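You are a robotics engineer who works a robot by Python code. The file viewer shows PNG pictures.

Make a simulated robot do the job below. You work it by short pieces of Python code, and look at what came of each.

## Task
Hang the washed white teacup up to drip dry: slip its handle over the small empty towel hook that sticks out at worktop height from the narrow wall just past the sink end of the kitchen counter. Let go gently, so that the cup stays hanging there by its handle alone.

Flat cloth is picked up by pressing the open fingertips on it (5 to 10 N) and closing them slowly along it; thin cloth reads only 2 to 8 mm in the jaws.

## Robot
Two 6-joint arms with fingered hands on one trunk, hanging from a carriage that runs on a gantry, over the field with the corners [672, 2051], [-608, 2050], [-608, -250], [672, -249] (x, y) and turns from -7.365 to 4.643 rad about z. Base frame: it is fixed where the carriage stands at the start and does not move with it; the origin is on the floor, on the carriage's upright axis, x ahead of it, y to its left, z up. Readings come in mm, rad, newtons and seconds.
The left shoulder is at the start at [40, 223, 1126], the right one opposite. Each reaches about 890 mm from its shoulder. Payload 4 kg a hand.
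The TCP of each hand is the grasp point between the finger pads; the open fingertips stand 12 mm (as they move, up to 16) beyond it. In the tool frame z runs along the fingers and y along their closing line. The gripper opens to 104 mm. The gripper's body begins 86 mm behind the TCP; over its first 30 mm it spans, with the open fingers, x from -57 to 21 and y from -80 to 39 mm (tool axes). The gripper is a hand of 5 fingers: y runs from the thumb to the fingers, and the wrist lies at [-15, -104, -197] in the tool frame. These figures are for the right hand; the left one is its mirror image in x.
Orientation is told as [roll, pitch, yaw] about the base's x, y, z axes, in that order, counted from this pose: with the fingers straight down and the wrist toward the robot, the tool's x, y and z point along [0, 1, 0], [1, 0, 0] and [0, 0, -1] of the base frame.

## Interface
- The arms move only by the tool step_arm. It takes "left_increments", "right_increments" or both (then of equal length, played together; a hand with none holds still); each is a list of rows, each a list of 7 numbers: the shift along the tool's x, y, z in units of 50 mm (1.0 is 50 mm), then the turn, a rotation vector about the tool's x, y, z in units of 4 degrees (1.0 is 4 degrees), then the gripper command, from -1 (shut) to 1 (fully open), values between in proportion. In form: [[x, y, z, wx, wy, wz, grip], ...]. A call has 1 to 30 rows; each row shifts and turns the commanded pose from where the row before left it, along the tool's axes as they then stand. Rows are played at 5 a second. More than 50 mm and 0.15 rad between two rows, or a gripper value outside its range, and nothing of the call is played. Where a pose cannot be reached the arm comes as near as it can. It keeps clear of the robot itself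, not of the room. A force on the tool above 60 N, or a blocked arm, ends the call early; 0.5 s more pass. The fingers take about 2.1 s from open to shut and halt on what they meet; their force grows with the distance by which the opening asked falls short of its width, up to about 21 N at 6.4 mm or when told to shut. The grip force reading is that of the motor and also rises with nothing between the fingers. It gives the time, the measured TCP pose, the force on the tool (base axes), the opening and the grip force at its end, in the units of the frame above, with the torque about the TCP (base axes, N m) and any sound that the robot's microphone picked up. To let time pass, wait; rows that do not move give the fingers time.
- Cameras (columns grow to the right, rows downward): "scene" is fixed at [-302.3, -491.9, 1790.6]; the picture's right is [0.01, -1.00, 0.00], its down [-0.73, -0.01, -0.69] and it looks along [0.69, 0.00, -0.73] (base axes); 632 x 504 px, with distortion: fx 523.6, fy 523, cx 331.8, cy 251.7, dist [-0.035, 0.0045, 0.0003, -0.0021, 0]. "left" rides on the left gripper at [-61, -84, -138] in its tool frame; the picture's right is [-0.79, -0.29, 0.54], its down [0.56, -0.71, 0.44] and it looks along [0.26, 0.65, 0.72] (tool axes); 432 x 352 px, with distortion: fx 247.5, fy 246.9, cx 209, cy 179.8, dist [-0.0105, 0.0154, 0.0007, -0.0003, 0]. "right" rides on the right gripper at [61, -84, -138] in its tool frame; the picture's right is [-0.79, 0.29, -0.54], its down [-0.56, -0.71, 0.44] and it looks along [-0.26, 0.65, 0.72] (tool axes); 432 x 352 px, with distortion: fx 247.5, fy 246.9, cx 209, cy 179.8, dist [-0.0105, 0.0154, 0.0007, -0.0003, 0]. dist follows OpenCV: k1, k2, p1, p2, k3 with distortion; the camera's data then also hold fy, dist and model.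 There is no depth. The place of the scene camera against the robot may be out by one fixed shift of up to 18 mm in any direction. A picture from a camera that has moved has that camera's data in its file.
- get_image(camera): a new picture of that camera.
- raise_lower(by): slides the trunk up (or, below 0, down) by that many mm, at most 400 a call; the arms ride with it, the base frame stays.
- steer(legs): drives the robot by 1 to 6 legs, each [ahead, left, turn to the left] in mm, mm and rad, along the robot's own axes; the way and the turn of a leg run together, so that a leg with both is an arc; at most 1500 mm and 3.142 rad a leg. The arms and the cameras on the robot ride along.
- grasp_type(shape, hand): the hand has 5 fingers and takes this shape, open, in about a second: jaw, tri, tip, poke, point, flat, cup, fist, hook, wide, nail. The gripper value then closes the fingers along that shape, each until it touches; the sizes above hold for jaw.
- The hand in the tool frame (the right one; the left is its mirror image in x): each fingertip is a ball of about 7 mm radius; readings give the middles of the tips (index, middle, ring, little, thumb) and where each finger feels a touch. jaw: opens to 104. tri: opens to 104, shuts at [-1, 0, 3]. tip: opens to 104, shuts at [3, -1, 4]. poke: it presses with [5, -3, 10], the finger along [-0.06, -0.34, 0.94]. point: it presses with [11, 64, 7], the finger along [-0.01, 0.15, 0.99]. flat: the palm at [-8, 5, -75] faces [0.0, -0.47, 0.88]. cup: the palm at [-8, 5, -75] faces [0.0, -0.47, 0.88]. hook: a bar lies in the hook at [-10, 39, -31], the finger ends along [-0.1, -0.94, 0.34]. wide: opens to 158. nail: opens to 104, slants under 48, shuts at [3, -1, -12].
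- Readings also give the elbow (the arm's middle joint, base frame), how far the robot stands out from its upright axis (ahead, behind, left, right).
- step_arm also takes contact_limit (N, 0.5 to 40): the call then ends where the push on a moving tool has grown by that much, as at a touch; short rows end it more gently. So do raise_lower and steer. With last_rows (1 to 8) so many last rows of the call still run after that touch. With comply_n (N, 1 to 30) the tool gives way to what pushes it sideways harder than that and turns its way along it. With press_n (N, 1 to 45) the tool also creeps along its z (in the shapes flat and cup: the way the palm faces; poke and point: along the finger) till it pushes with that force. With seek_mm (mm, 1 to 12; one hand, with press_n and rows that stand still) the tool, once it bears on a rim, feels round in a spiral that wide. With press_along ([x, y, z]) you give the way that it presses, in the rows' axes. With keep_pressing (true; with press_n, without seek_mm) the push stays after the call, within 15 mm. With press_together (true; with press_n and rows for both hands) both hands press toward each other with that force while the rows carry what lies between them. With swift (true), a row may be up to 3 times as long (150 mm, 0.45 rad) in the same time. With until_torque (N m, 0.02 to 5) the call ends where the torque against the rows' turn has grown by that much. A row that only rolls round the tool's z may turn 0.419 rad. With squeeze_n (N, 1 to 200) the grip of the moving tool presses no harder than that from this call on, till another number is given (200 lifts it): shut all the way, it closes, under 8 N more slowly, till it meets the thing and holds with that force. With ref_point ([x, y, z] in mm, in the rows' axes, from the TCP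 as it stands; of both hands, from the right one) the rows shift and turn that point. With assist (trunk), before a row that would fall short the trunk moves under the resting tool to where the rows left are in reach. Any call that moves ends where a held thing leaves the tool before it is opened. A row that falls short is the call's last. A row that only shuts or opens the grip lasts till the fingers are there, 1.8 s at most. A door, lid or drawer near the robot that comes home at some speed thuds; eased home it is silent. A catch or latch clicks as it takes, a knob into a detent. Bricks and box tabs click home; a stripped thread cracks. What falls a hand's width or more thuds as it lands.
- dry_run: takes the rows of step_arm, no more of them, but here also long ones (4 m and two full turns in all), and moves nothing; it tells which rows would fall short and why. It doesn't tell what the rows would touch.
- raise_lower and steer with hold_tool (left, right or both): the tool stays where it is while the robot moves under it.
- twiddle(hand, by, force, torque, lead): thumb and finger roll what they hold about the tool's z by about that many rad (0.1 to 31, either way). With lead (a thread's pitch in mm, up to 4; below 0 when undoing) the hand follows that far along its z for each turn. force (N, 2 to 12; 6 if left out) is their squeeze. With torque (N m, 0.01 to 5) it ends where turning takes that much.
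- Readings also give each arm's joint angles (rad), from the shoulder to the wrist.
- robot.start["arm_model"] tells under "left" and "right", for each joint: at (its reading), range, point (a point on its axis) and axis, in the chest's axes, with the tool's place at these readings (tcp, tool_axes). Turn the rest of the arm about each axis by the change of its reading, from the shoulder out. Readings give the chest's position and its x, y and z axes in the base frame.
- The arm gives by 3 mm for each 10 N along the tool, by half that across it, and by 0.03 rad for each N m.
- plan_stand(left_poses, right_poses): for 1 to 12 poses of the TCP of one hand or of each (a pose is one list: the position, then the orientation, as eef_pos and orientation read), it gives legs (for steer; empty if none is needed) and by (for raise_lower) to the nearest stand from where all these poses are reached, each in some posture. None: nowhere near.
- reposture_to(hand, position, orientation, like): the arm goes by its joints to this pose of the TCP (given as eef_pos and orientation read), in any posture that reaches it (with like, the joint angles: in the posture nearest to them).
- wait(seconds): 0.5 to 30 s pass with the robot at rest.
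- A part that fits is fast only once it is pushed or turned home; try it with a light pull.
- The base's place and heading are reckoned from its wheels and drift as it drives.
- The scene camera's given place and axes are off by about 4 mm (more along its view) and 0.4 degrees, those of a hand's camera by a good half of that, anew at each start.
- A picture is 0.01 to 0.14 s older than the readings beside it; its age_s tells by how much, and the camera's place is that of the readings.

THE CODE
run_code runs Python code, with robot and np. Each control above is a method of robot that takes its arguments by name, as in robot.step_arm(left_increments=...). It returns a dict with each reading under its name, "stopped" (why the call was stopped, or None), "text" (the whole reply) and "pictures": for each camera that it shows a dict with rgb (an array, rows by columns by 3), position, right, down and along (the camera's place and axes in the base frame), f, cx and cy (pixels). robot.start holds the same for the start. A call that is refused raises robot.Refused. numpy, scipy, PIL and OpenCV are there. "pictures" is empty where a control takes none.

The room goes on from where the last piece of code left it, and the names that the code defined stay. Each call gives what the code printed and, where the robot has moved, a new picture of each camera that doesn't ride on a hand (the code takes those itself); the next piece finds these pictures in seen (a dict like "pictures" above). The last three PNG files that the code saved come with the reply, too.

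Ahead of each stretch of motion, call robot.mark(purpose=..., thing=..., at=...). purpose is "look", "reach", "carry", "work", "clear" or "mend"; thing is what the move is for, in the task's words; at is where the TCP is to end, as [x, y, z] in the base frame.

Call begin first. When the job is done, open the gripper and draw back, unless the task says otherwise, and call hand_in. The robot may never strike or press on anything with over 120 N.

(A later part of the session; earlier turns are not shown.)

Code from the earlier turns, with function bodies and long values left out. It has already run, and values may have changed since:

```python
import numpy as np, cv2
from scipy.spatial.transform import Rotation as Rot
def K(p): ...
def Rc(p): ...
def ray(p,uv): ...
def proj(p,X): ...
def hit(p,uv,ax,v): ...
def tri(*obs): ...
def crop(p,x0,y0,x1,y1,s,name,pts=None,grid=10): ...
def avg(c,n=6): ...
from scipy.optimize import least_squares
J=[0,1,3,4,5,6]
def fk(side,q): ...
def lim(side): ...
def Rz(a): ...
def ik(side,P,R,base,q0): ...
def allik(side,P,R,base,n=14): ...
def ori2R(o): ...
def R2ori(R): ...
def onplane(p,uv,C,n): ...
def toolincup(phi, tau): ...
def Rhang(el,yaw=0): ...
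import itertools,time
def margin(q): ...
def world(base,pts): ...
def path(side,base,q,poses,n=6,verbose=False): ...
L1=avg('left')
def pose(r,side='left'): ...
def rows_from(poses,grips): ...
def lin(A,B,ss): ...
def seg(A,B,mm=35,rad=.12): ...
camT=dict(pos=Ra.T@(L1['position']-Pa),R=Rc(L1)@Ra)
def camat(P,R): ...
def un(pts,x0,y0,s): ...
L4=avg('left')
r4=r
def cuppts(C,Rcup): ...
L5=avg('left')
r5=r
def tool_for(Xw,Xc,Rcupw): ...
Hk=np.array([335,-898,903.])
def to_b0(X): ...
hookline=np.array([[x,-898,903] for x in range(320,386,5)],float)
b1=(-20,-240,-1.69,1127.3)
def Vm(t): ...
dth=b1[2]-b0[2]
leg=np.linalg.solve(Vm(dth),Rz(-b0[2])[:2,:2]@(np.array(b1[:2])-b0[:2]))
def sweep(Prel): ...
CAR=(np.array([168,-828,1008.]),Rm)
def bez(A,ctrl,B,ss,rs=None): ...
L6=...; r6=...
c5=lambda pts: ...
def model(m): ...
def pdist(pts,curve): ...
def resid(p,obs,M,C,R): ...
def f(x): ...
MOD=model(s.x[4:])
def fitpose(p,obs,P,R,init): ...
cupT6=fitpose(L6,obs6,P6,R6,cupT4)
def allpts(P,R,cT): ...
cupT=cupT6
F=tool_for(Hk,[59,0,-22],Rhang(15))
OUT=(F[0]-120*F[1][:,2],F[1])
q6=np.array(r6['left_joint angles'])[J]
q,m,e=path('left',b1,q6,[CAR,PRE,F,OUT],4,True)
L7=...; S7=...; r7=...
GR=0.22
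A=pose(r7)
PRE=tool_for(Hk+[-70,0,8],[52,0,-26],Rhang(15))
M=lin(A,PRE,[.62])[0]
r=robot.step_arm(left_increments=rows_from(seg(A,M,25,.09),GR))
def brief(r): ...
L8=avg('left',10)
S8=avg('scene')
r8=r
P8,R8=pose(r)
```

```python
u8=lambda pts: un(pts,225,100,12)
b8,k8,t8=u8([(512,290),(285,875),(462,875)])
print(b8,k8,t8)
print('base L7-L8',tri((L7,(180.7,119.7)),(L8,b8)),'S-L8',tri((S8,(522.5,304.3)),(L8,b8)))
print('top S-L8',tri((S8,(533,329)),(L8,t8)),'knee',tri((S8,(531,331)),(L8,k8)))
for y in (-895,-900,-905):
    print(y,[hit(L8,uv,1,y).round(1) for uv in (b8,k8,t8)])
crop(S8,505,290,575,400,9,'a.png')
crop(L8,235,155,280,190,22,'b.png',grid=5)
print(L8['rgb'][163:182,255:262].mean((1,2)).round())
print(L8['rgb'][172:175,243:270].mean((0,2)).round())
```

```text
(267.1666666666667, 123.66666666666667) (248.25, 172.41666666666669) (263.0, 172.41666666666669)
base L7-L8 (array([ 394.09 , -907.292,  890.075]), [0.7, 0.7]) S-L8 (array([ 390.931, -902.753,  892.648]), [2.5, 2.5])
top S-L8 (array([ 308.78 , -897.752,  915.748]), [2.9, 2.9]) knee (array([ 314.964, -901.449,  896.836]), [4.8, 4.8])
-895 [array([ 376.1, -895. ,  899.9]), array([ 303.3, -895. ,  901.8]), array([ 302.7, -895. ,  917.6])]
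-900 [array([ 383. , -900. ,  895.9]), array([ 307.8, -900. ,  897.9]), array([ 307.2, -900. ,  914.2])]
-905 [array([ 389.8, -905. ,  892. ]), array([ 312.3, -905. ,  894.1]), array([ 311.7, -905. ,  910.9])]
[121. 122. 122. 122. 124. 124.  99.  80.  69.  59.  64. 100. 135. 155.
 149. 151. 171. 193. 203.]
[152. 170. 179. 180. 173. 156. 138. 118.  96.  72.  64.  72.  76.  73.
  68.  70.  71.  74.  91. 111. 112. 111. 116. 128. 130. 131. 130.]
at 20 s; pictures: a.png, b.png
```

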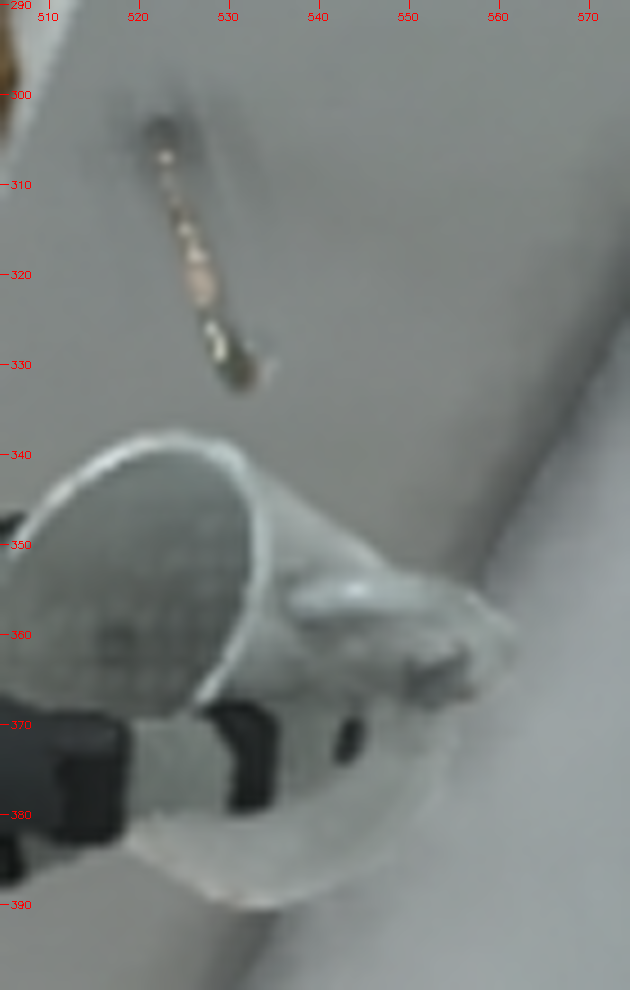

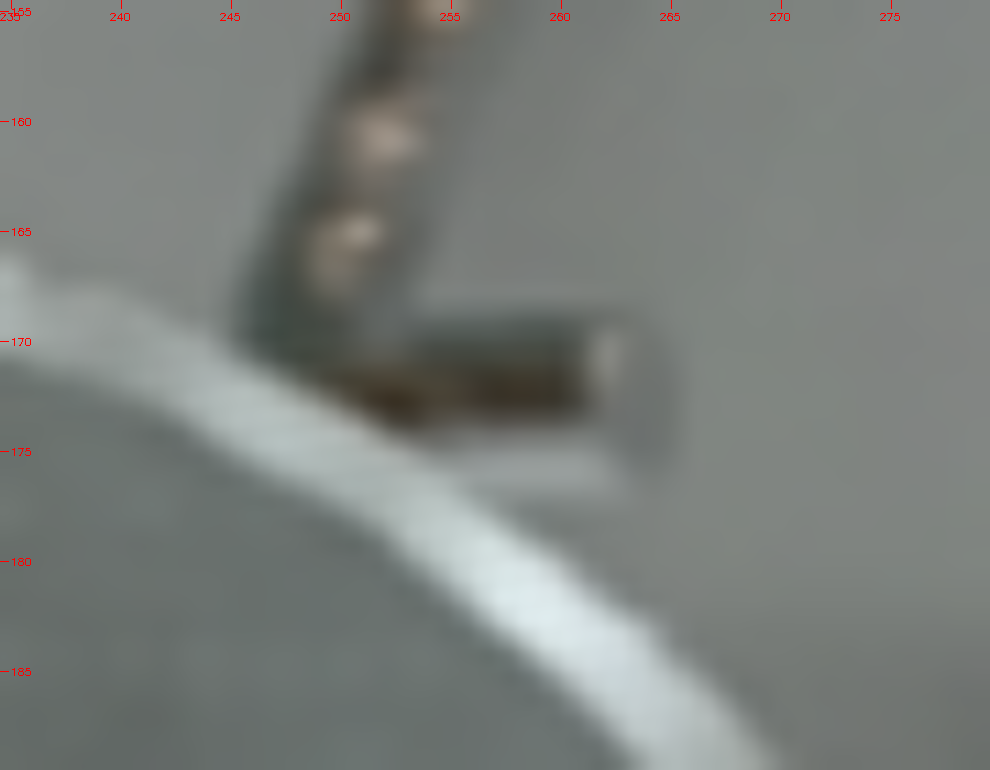

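```python
# fixed camera-in-tool transform from all readings
prs=[(L4,r4),(L5,r5),(L6,r6),(L7,r7),(L8,r8)]
for p,rr_ in prs:
    P,R=pose(rr_); print(R.T@(p['position']-P),np.degrees(Rot.from_matrix((Rc(p)@R)@camT['R'].T).as_rotvec()))
hc=np.r_[[[36,0,-9.5]],MOD['h'],[[35,0,-46.3]]]
def clear(pts,dirs=None):
    # distance of points (cup frame) to the cup surface
    d1=np.linalg.norm(pts[:,None]-hc[None],axis=-1).min(1)-4.0
    rw=41.2+0.035*np.clip(pts[:,2],-65,0); dr=np.hypot(pts[:,0],pts[:,1])-rw; dz=np.maximum(pts[:,2]-1,-64-pts[:,2])
    d2=np.where(dz>0,np.hypot(np.maximum(dr,0),dz),dr)
    return np.minimum(d1,d2)
ang=np.linspace(0,2*np.pi,12,endpoint=False)
axis_pts=np.r_[[[x,0,0] for x in np.arange(0,45,2.)],[[0,0,z] for z in np.arange(2,13,2.)]]
top_pts=np.c_[4*np.cos(ang),4*np.sin(ang),0*ang+16.5]
def hookclear(Rcupw,knee_in_cup):
    return min((clear(axis_pts@Rcupw+knee_in_cup)-4).min(),clear(top_pts@Rcupw+knee_in_cup).min())
from scipy.optimize import minimize
def Rins(el,beta): return Rot.from_euler('y',beta,degrees=True).as_matrix()@Rhang(el)
for el,beta in [(15,0),(30,0),(45,0),(55,0),(70,0),(90,0),(45,20),(55,20),(45,35),(15,45)]:
    Rw=Rins(el,beta); out=[]
    for n in (12,8,4,2,0,-2,-4,-8,-12):
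        up=Rw.T@[0,0,1.]
        s=minimize(lambda v:-hookclear(Rw,np.array([v[0],n,v[1]])),[51.5-6*up[0],-25-6*up[2]],method='Nelder-Mead',options=dict(xatol=.1,fatol=.02))
        out.append((n,round(-s.fun,1),s.x.round(1).tolist()))
    print(el,beta,min(o[1] for o in out),[ (o[0],float(o[1]),o[2]) for o in out if o[0] in (8,0,-8)])
```

```text
[ -61.386  -83.512 -138.894] [-0.028  0.065 -0.087]
[ -61.305  -83.617 -138.868] [-0.067  0.086 -0.052]
[ -60.218  -83.937 -139.789] [-0.053  0.118  0.048]
[ -61.289  -82.799 -137.341] [ 0.058  0.207 -0.093]
[ -60.664  -83.108 -138.275] [-0.015  0.096  0.104]
15 0 0.7 [(8, 2.3, [45.8, -28.8]), (0, 0.7, [45.0, -25.8]), (-8, 2.0, [46.2, -28.8])]
30 0 1.1 [(8, 2.9, [46.3, -31.9]), (0, 1.1, [45.3, -30.4]), (-8, 2.6, [46.7, -31.7])]
45 0 2.0 [(8, 3.8, [47.2, -33.5]), (0, 2.0, [46.1, -32.5]), (-8, 3.2, [47.3, -30.8])]
55 0 2.6 [(8, 4.4, [47.7, -32.7]), (0, 2.6, [46.7, -31.7]), (-8, 3.6, [47.8, -30.3])]
70 0 2.5 [(8, 4.5, [48.0, -32.4]), (0, 2.5, [46.6, -32.0]), (-8, 3.3, [47.5, -30.7])]
90 0 2.4 [(8, 4.3, [48.4, -32.5]), (0, 2.4, [47.3, -31.8]), (-8, 3.1, [47.4, -31.0])]
45 20 2.4 [(8, 3.0, [46.3, -33.7]), (0, 2.7, [46.8, -31.7]), (-8, 6.2, [49.8, -27.7])]
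55 20 2.9 [(8, 3.7, [47.1, -33.8]), (0, 3.1, [47.2, -31.0]), (-8, 6.3, [50.0, -27.9])]
45 35 3.3 [(8, 3.3, [46.6, -33.2]), (0, 4.3, [48.4, -29.3]), (-8, 4.8, [48.3, -30.5])]
15 45 0.6 [(8, 2.5, [46.1, -28.1]), (0, 4.8, [49.0, -27.6]), (-8, 1.9, [45.3, -29.1])]
at 20 s; pictures: none, as the robot has not moved
```

```python
prs=[(L1,None),(L4,r4),(L5,r5),(L6,r6),(L7,r7),(L8,r8)][1:]
camT=dict(pos=np.mean([pose(b)[1].T@(a['position']-pose(b)[0]) for a,b in prs],0),R=Rot.from_matrix([Rc(a)@pose(b)[1] for a,b in prs]).mean().as_matrix()); print(camT)
CAMT=camat(np.zeros(3),np.eye(3))   # the camera in the tool frame
obs8=dict(rim=c5([(170,215),(240,165),(350,128),(420,123),(510,136),(600,178),(680,245),(725,315),(748,400),(738,480),(700,555),(640,612),(570,642),(500,655)]),
 bot=c5([(285,392),(335,371),(395,366),(455,374),(515,404),(565,446),(603,503),(620,560)]),
 h=c5([(690,607),(750,660),(815,715),(855,770),(845,820),(805,838),(745,812),(680,768),(615,722)]))
I3=np.eye(3); Z3=np.zeros(3)
cupT8=fitpose(CAMT,obs8,Z3,I3,cupT6); cupT=cupT8
Rc8=R8@cupT[1]; print('cup axes now (h,n,a)\n',Rc8.T,'el',np.degrees(np.arcsin(Rc8[2,2])))
# scene camera offset from the held cup's rim
rimS=un([(60,485),(110,450),(170,436),(220,447),(252,490),(263,550),(253,610),(228,670),(205,700)],505,290,9)
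def shifted(p,d): q=dict(p); q['position']=p['position']+d; return q
vd=ray(S8,(525,355))[1]; e1=np.cross(vd,[0,0,1]); e1/=np.linalg.norm(e1); e2=np.cross(vd,e1)
rimw=P8+(cupT[0]+MOD['rim']@cupT[1].T)@R8.T
s=least_squares(lambda v:pdist(rimS,proj(shifted(S8,v[0]*e1+v[1]*e2),rimw)),[0,0]); dS=s.x[0]*e1+s.x[1]*e2; print('scene offset',dS,s.fun.std())
SS=shifted(S8,dS)
print('base',tri((SS,(522.5,304.3)),(L8,b8),(L7,(180.7,119.7))),'top',tri((SS,(533,329)),(L8,t8)))
crop(S8,495,290,575,400,9,'a.png',pts=proj(SS,allpts(P8,R8,cupT)))
KN=np.array([311,-903,894.])
q8=np.array(r8['left_joint angles'])[J]; b8_=(*r8['chest position'][:2],np.arctan2(r8['chest axes'][0][1],r8['chest axes'][0][0]),r8['chest position'][2]); print(b8_,r8['chest axes'])
b8_=(b8_[0],b8_[1],-1.708,b8_[3])
for el,beta in [(35,30),(45,25),(45,35),(55,25)]:
    Rw=Rins(el,beta); E=tool_for(KN,[47,38,-32],Rw); I_=tool_for(KN,[49,-8,-28],Rw); F=tool_for(KN+[13,0,0],[58.5,0,-22],Rhang(15))
    q,m,e=path('left',b8_,q8,[(P8,R8),E,I_,F],3)
    print(el,beta,round(m,2),round(e,3),E[0].round(),'turn',np.degrees(Rot.from_matrix(R8.T@E[1]).magnitude()).round(),'cam',camat(*E)['position'].round(),proj(camat(*E),[KN,KN+[0,0,16],KN+[77,0,0]]).round().tolist())
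```

```text
{'pos': array([ -60.973,  -83.395, -138.633]), 'R': array([[-0.788, -0.289,  0.543],
       [ 0.559, -0.706,  0.435],
       [ 0.258,  0.647,  0.718]])}
fit rms 0.57 shift [-1.103 -1.483 -0.718] turn deg [ 1.242 -0.322  0.893]
cup axes now (h,n,a)
 [[-0.353 -0.444  0.824]
 [ 0.918 -0.334  0.213]
 [ 0.18   0.832  0.525]] el 31.66496151011958
scene offset [-7.939  0.723 -5.323] 0.28005460511454394
base (array([ 375.728, -895.119,  902.017]), [2.0, 1.9, 3.8]) top (array([ 298.048, -891.201,  920.146]), [1.0, 1.0])
(-28.8, -239.0, np.float64(-1.7077292743539407), 1125.9) [[-0.1365, -0.9906, -0.0002], [0.9906, -0.1365, -0.0002], [0.0001, -0.0002, 1.0]]
35 30 0.0 0.172 [ 261. -872.  883.] turn 46.0 cam [ 261. -780. 1030.] [[297.0, 245.0], [310.0, 259.0], [391.0, 201.0]]
45 25 0.0 0.139 [ 265. -866.  884.] turn 43.0 cam [ 258. -798. 1043.] [[297.0, 245.0], [311.0, 255.0], [381.0, 191.0]]
45 35 0.0 0.283 [ 264. -866.  893.] turn 52.0 cam [ 285. -798. 1050.] [[297.0, 245.0], [307.0, 257.0], [397.0, 195.0]]
55 25 0.0 0.257 [ 268. -862.  891.] turn 46.0 cam [ 265. -819. 1058.] [[297.0, 245.0], [309.0, 251.0], [378.0, 185.0]]
at 20 s; pictures: a.png
```

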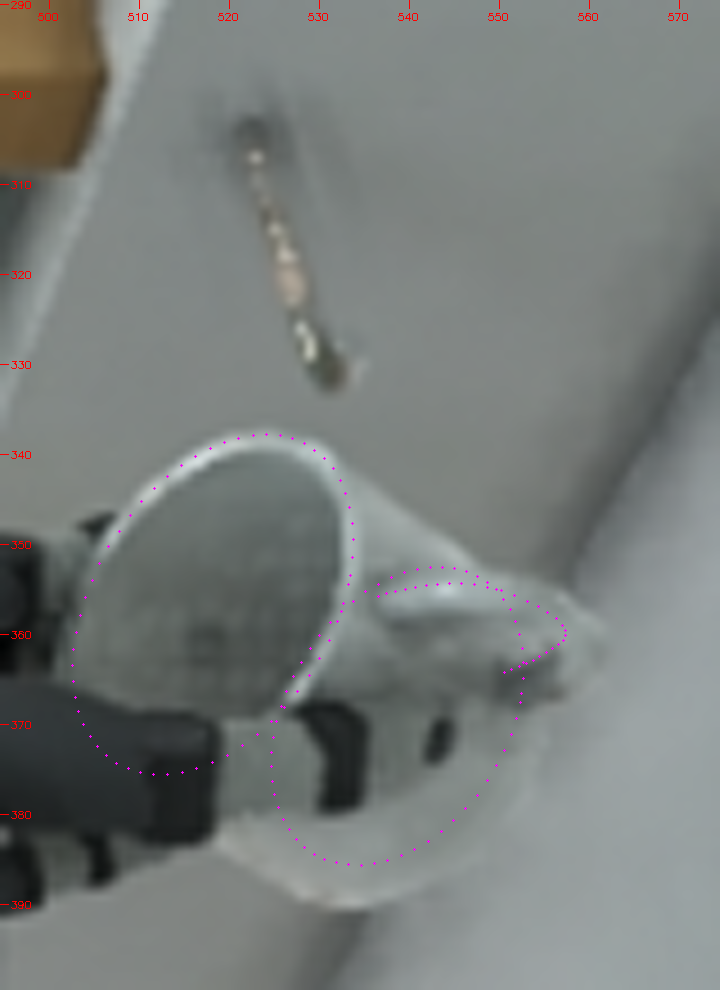

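```python
def Rins(el,beta,yaw=0): return Rz(np.radians(yaw))@Rot.from_euler('y',beta,degrees=True).as_matrix()@Rhang(el)
def profile(Rw,ns=(12,8,5,2,0,-2,-5,-8,-12)):
    out=[]; up=Rw.T@[0,0,1.]; v=np.array([51.5-6*up[0],-25-6*up[2]])
    for n in ns:
        s=minimize(lambda v:-hookclear(Rw,np.array([v[0],n,v[1]])),v,method='Nelder-Mead',options=dict(xatol=.15,fatol=.03)); v=s.x
        out.append([n,-s.fun,*s.x])
    return np.array(out)
KN=np.array([307,-899,898.])
for el,beta,yaw in itertools.product((40,52),(0,12,25),(0,-15,-30)):
    Rw=Rins(el,beta,yaw); E=tool_for(KN,[47,30,-32],Rw); I_=tool_for(KN,[49,-8,-28],Rw)
    q,e=ik('left',*E,b8_,q8); q2,e2=ik('left',*I_,b8_,q)
    qh,eh=ik('left',*E,(*b8_[:3],1230),q8); qh2,eh2=ik('left',*I_,(*b8_[:3],1230),qh)
    pr=profile(Rw,(8,4,0,-4))
    print(el,beta,yaw,'clr',pr[:,1].min().round(1),'| marg',round(min(margin(q),margin(q2)),2),round(max(e,e2),3),q2.round(2),'| raised',round(min(margin(qh),margin(qh2)),2),round(max(eh,eh2),3),'turn',np.degrees(Rot.from_matrix(R8.T@E[1]).magnitude()).round())
```

```text
40 0 0 clr 1.7 | marg 0.16 0.0 [ 0.46  0.22  1.82  2.46  1.85 -0.16] | raised 0.37 0.0 turn 25.0
40 0 -15 clr 1.4 | marg 0.08 0.0 [ 0.36  0.4   1.91  2.78  1.73 -0.22] | raised 0.16 0.0 turn 16.0
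40 0 -30 clr -0.2 | marg 0.0 0.132 [ 0.29  0.47  1.94  2.86  1.58 -0.31] | raised 0.0 0.067 turn 17.0
40 12 0 clr 1.9 | marg 0.02 0.0 [ 0.5   0.31  1.81  2.75  1.95 -0.04] | raised 0.12 0.0 turn 32.0
40 12 -15 clr 2.0 | marg 0.0 0.094 [ 0.43  0.38  1.87  2.86  1.85 -0.17] | raised 0.0 0.064 turn 26.0
40 12 -30 clr 1.3 | marg 0.0 0.257 [ 0.38  0.4   1.9   2.86  1.75 -0.32] | raised 0.0 0.213 turn 27.0
40 25 0 clr 2.3 | marg 0.0 0.114 [0.55 0.31 1.77 2.86 2.01 0.06] | raised 0.0 0.109 turn 42.0
40 25 -15 clr 2.3 | marg 0.0 0.247 [ 0.51  0.33  1.82  2.86  1.97 -0.14] | raised 0.0 0.233 turn 38.0
40 25 -30 clr 2.3 | marg 0.0 0.391 [ 0.49  0.34  1.84  2.86  1.92 -0.34] | raised 0.0 0.37 turn 40.0
52 0 0 clr 2.4 | marg 0.0 0.0 [ 0.54  0.21  1.78  2.42  2.01 -0.36] | raised 0.2 0.0 turn 32.0
52 0 -15 clr 2.0 | marg 0.07 0.0 [ 0.44  0.37  1.89  2.72  1.91 -0.44] | raised 0.18 0.0 turn 24.0
52 0 -30 clr -0.1 | marg 0.0 0.093 [ 0.38  0.47  1.92  2.86  1.77 -0.53] | raised 0.0 0.046 turn 24.0
52 12 0 clr 2.6 | marg 0.0 0.132 [ 0.54  0.31  1.77  2.73  2.01 -0.2 ] | raised 0.09 0.0 turn 37.0
52 12 -15 clr 2.5 | marg 0.0 0.072 [ 0.51  0.39  1.83  2.86  2.01 -0.38] | raised 0.0 0.059 turn 31.0
52 12 -30 clr 1.4 | marg 0.0 0.216 [ 0.48  0.41  1.86  2.86  1.93 -0.56] | raised 0.0 0.191 turn 33.0
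52 25 0 clr 3.0 | marg 0.0 0.232 [ 0.57  0.33  1.72  2.86  2.01 -0.09] | raised 0.0 0.136 turn 45.0
52 25 -15 clr 3.0 | marg 0.0 0.257 [ 0.55  0.35  1.77  2.86  2.01 -0.32] | raised 0.0 0.235 turn 42.0
52 25 -30 clr 2.7 | marg 0.0 0.356 [ 0.55  0.37  1.78  2.86  2.01 -0.56] | raised 0.0 0.347 turn 44.0
at 20 s; pictures: none, as the robot has not moved
```

```python
KN=np.array([303,-895,901.])
F=tool_for(KN+[13,0,0],[58.5,0,-22],Rhang(15)); OUT=(F[0]-120*F[1][:,2],F[1])
for zt in (1226,1276,1326):
  b=(*b8_[:3],zt)
  q0,e=ik('left',P8,R8,b,q8); print('z',zt,'hold',q0.round(2),round(e,3))
  for el,beta,yaw in [(52,10,0),(52,15,8),(55,20,12),(52,25,15)]:
    Rw=Rins(el,beta,yaw); E=tool_for(KN,[47,35,-32],Rw); I_=tool_for(KN,[49,-8,-28],Rw)
    q,m,e=path('left',b,q0,[(P8,R8),E,I_],3); q2,m2,e2=path('left',b,q,[I_,F,OUT],3)
    print('  ',el,beta,yaw,round(m,2),round(e,3),q.round(2),round(m2,2),round(e2,3),q2.round(2),'wrist',world(b,fk('left',q)[2])[[2,4]].round().tolist(),'cam',camat(*I_)['position'].round())
for el,beta,yaw in [(52,10,0),(52,15,8),(55,20,12),(52,25,15)]:
    print(el,beta,yaw); print(profile(Rins(el,beta,yaw)).round(1).T)
```

```text
z 1226 hold [ 0.17 -0.02  1.92  2.26  1.28 -0.23] 0.0
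   52 10 0 0.08 0.0 [ 0.44  0.26  1.64  2.7   1.89 -0.11] 0.24 0.0 [-0.   -0.07  1.86  2.1   1.25  0.45] wrist [[251.0, -490.0, 939.0], [164.0, -784.0, 1029.0]] cam [ 260. -805. 1031.]
   52 15 8 0.01 0.0 [0.51 0.25 1.56 2.75 1.96 0.03] 0.22 0.0 [-0.   -0.07  1.86  2.1   1.25  0.45] wrist [[245.0, -508.0, 950.0], [162.0, -802.0, 1040.0]] cam [ 259. -811. 1034.]
   55 20 12 0.0 0.063 [0.56 0.27 1.51 2.86 2.01 0.09] 0.15 0.0 [-0.   -0.07  1.86  2.1   1.25  0.45] wrist [[252.0, -521.0, 961.0], [171.0, -814.0, 1054.0]] cam [ 268. -817. 1041.]
   52 25 15 0.0 0.052 [0.57 0.26 1.5  2.86 2.   0.2 ] 0.1 0.0 [-0.   -0.07  1.86  2.1   1.25  0.45] wrist [[245.0, -524.0, 962.0], [164.0, -817.0, 1055.0]] cam [ 272. -811. 1038.]
z 1276 hold [ 0.14 -0.03  1.8   2.22  1.19 -0.1 ] 0.0
   52 10 0 0.16 0.0 [ 0.41  0.24  1.53  2.7   1.76 -0.04] 0.26 0.0 [ 0.   -0.07  1.7   2.05  1.18  0.59] wrist [[245.0, -479.0, 981.0], [164.0, -784.0, 1029.0]] cam [ 260. -805. 1031.]
   52 15 8 0.11 0.0 [0.47 0.23 1.46 2.75 1.83 0.1 ] 0.23 0.0 [ 0.   -0.07  1.7   2.05  1.18  0.59] wrist [[240.0, -497.0, 991.0], [162.0, -802.0, 1040.0]] cam [ 259. -811. 1034.]
   55 20 12 0.0 0.0 [0.52 0.26 1.41 2.86 1.89 0.14] 0.16 0.0 [ 0.   -0.07  1.7   2.05  1.18  0.59] wrist [[247.0, -511.0, 1002.0], [171.0, -815.0, 1056.0]] cam [ 268. -817. 1041.]
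   52 25 15 0.0 0.055 [0.53 0.24 1.4  2.86 1.87 0.25] 0.11 0.0 [ 0.   -0.07  1.7   2.05  1.18  0.59] wrist [[241.0, -512.0, 1002.0], [164.0, -817.0, 1055.0]] cam [ 272. -811. 1038.]
z 1326 hold [ 0.14 -0.03  1.66  2.16  1.1   0.03] 0.0
   52 10 0 0.18 0.0 [0.39 0.22 1.4  2.69 1.63 0.03] 0.29 0.0 [ 0.04 -0.07  1.51  1.99  1.11  0.75] wrist [[239.0, -473.0, 1026.0], [164.0, -784.0, 1029.0]] cam [ 260. -805. 1031.]
   52 15 8 0.12 0.0 [0.45 0.21 1.33 2.74 1.7  0.16] 0.26 0.0 [ 0.04 -0.07  1.51  1.99  1.11  0.75] wrist [[234.0, -492.0, 1037.0], [162.0, -802.0, 1040.0]] cam [ 259. -811. 1034.]
   55 20 12 0.01 0.0 [0.5  0.24 1.29 2.85 1.75 0.19] 0.18 0.0 [ 0.04 -0.07  1.51  1.99  1.11  0.75] wrist [[241.0, -505.0, 1046.0], [171.0, -815.0, 1056.0]] cam [ 268. -817. 1041.]
   52 25 15 0.0 0.051 [0.5  0.22 1.27 2.86 1.72 0.31] 0.13 0.0 [ 0.04 -0.07  1.51  1.99  1.11  0.75] wrist [[236.0, -506.0, 1047.0], [165.0, -816.0, 1055.0]] cam [ 272. -811. 1038.]
52 10 0
[[ 12.    8.    5.    2.    0.   -2.   -5.   -8.  -12. ]
 [  5.5   3.7   2.9   2.6   2.5   2.8   3.5   4.7   7. ]
 [ 47.9  47.   46.7  46.6  46.6  46.9  47.4  48.3  50.3]
 [-35.5 -33.7 -32.8 -32.  -31.8 -31.6 -30.9 -29.6 -26.6]]
52 15 8
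[[ 12.    8.    5.    2.    0.   -2.   -5.   -8.  -12. ]
 [  5.    3.5   2.9   2.6   2.8   3.    3.9   5.2   6. ]
 [ 47.5  46.9  46.7  46.6  46.9  47.1  47.8  48.8  48.8]
 [-36.  -33.7 -32.6 -31.7 -31.5 -31.1 -30.1 -28.2 -27.1]]
55 20 12
[[ 12.    8.    5.    2.    0.   -2.   -5.   -8.  -12. ]
 [  5.1   3.7   3.1   2.9   3.1   3.5   4.5   5.5   5.1]
 [ 47.6  47.1  46.9  47.   47.2  47.6  48.4  49.1  47.9]
 [-35.7 -33.7 -32.4 -31.5 -31.  -30.5 -29.2 -27.4 -28.2]]
52 25 15
[[ 12.    8.    5.    2.    0.   -2.   -5.   -8.  -12. ]
 [  4.6   3.5   3.1   3.    3.4   3.9   5.2   4.7   4.1]
 [ 47.1  46.9  46.9  47.1  47.5  48.   49.1  48.2  46.8]
 [-34.5 -34.  -32.4 -31.3 -30.7 -29.9 -27.8 -28.3 -28.6]]
at 20 s; pictures: none, as the robot has not moved
```

```python
def clr_world(X,KNw):
    Rw=X[1]@cupT[1]; C=X[0]+X[1]@cupT[0]; return hookclear(Rw,Rw.T@(KNw-C))
Rw=Rins(52,4,0); E=tool_for(KN+[-36,0,0],[47,0,-32],Rw)
print(E[0],[round(clr_world(X,KN),1) for X in lin((P8,R8),E,np.linspace(0,1,8))])
robot.mark(purpose='carry',thing='white teacup',at=list(map(float,F[0])))
r=robot.raise_lower(by=120,hold_tool='left'); brief(r); print(r['left_joint angles'],r['chest position'])
L9=avg('left',8); r9=r
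rows=rows_from(seg(pose(r),E,15,.07),GR)
d=robot.dry_run(left_increments=rows); print(d['text'])
if 'every row is in reach' in d['text'] and not r['stopped']:
    r=robot.step_arm(left_increments=rows); brief(r)
    L10=avg('left',10); S10=avg('scene',10); r10=r; P10,R10=pose(r)
    hookpts=lambda K_: np.array([K_+[x,0,0] for x in range(0,78,7)]+[K_+[0,0,z] for z in (5,10,16.5)])
    crop(L10,190,150,400,330,5,'a.png',pts=np.r_[proj(CAMT,allpts(Z3,I3,cupT)),proj(L10,hookpts(KN))])
    crop(S10,490,290,570,385,10,'b.png')
```

```text
[ 265.79  -855.118  877.642] [np.float64(43.0), np.float64(36.8), np.float64(31.0), np.float64(26.1), np.float64(22.1), np.float64(19.2), np.float64(17.3), np.float64(16.2)]
stopped None t 22.2
  left_eef_pos [221.9, -862.2, 919.4]
  left_orientation [-1.528, 0.672, 0.269]
  left_ft_force [0.1, 0.6, -2.8]
  left_ft_torque [0.05, 0.01, -0.01]
  left_finger_gap 67.9
  left_gripper_force 17.0
  left_touch [[-10.7, 40.4, 3.8], [8.3, 38.9, 4.2], [28.4, 35.3, 2.2], None, [0.4, -36.0, 2.1]]
  left_fingertips [[-10.3, 44.3, 4.5], [9.8, 43.0, 4.4], [27.9, 40.6, 0.5], [51.0, 38.3, -12.1], [0.4, -39.0, 2.8]]
[0.161, -0.024, 0.0, 1.869, 2.243, 1.237, -0.176] [-28.7, -237.9, 1245.6]
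every row is in reach
left fingertips at the last pose, as now bent (base frame): [[296.0, -827.0, 856.0], [280.0, -831.0, 844.0], [263.0, -831.0, 834.0], [240.0, -826.0, 826.0], [249.0, -884.0, 898.0]]
stopped None t 24.5
  left_eef_pos [266.5, -855.7, 877.8]
  left_orientation [-0.973, 0.621, 0.982]
  left_ft_force [0.4, 0.6, -2.4]
  left_ft_torque [0.03, 0.02, 0.01]
  left_finger_gap 68.0
  left_gripper_force 17.5
  left_touch [[-10.3, 39.8, 3.8], [8.5, 38.8, 3.9], [28.2, 36.1, 2.0], None, [1.7, -36.1, 1.9]]
  left_fingertips [[-10.3, 44.3, 4.5], [9.8, 43.0, 4.4], [27.9, 40.6, 0.5], [51.0, 38.3, -12.1], [0.4, -39.0, 2.8]]
at 25 s; pictures: scene, a.png, b.png
```

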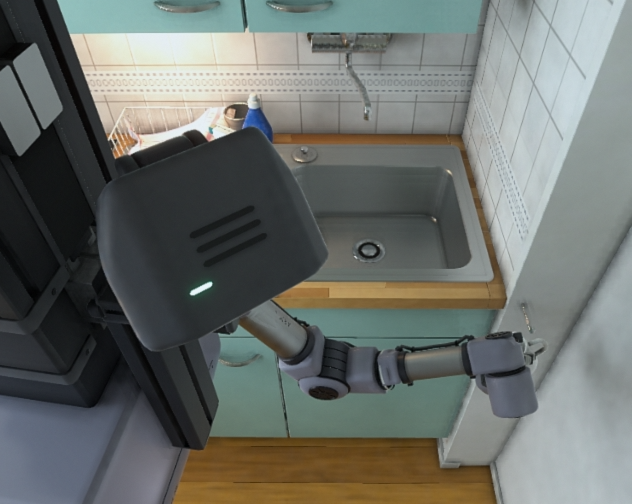

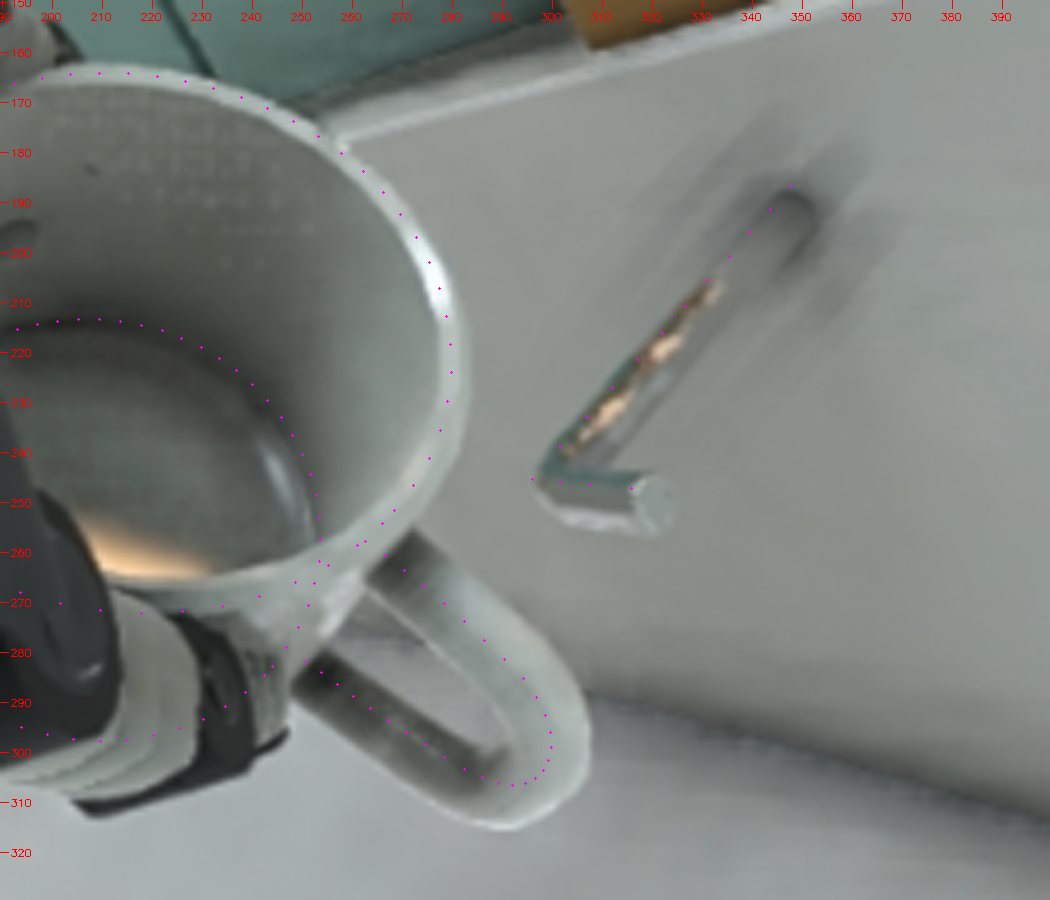

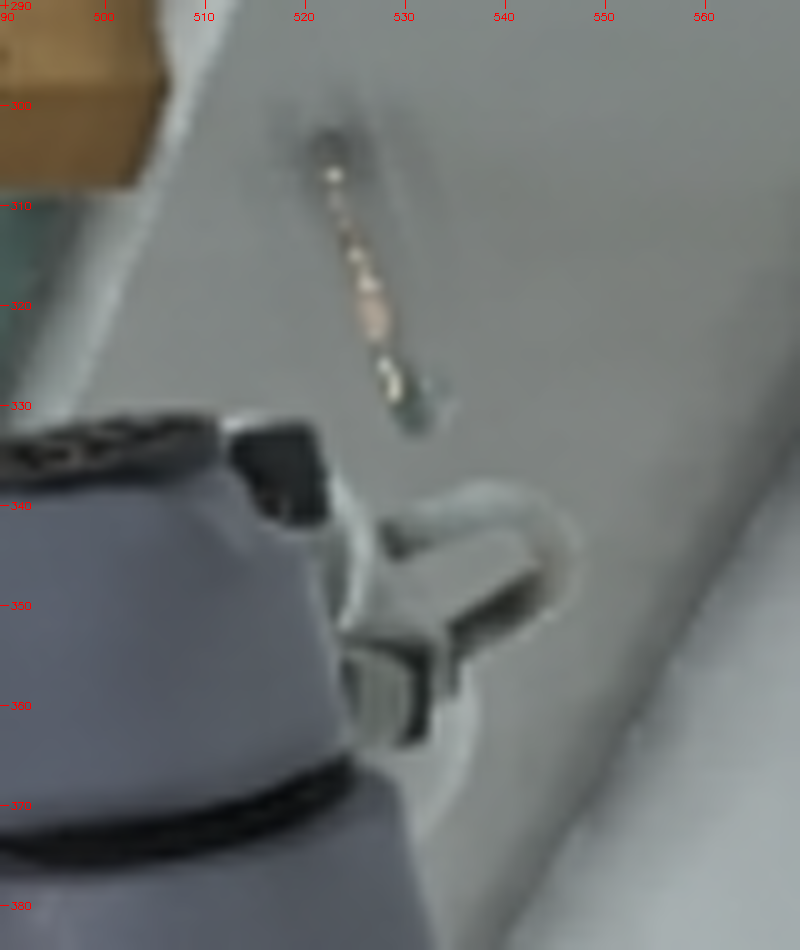

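```python
def stretch(p,x0,y0,x1,y1):
    q=dict(p); a=p['rgb'].astype(float); lo_,hi_=np.percentile(a[y0:y1,x0:x1],[1,99.5]); q['rgb']=np.clip((a-lo_)/(hi_-lo_)*255,0,255).astype(np.uint8); return q
crop(stretch(L10,285,180,365,265),285,180,365,265,12,'a.png',grid=5)
crop(stretch(L9,235,110,285,185),235,110,285,185,13,'b.png',grid=5)
S10=avg('scene',20)
crop(stretch(S10,510,295,555,362),510,295,555,362,15,'c.png',grid=5)
```

```text
at 25 s; pictures: a.png, b.png, c.png
```

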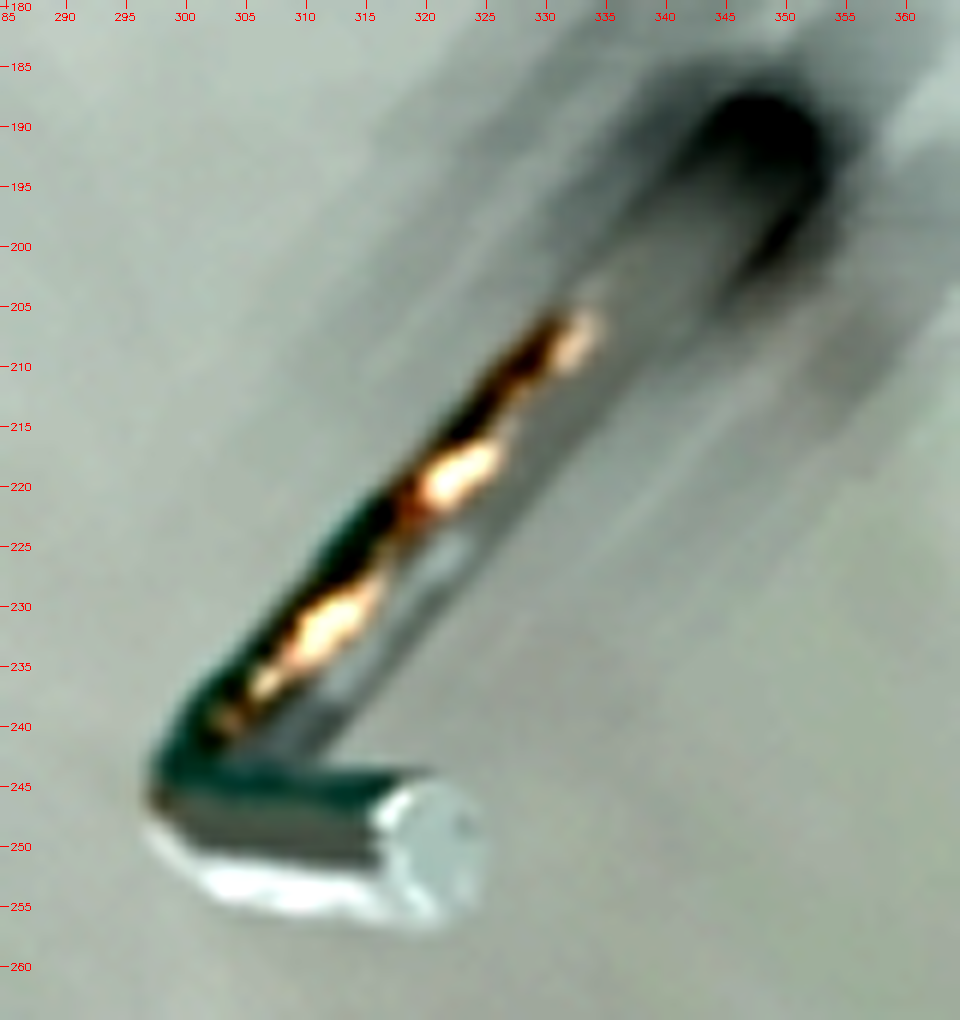

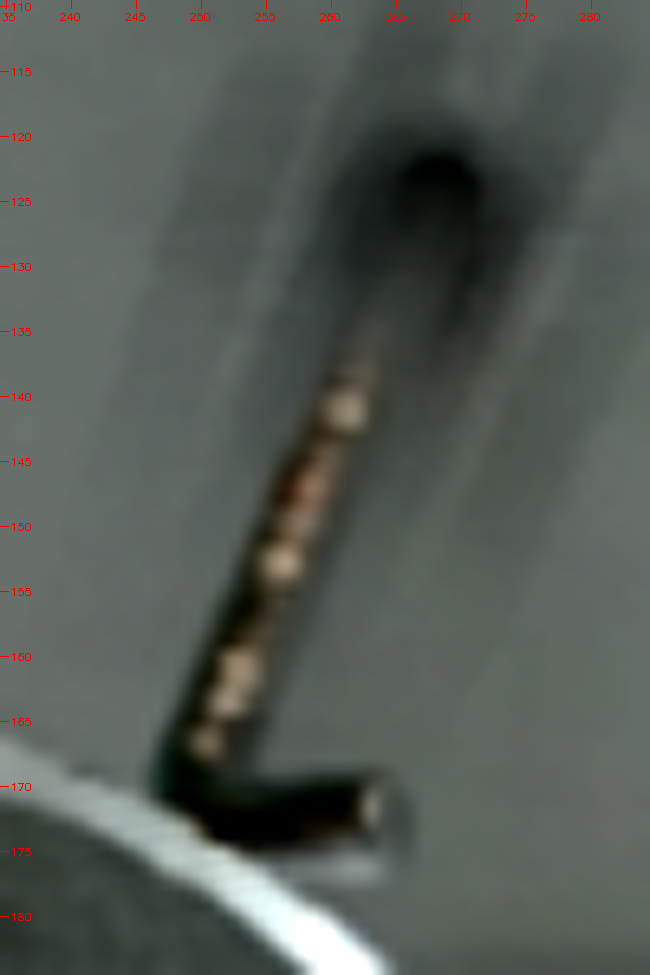

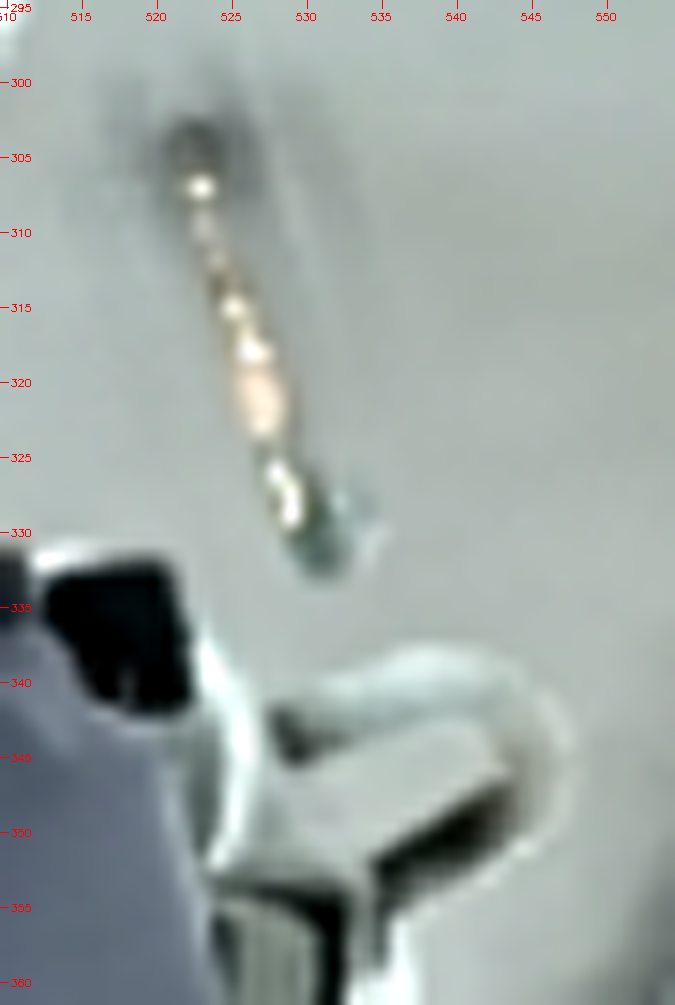

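```python
crop(stretch(L10,240,245,315,320),240,245,315,320,13,'a.png',grid=5)
crop(stretch(L10,150,150,295,280),150,150,295,280,7,'b.png',grid=10)
crop(stretch(S7,505,335,575,410),505,335,575,410,13,'c.png',grid=5)
```

```text
at 25 s; pictures: a.png, b.png, c.png
```

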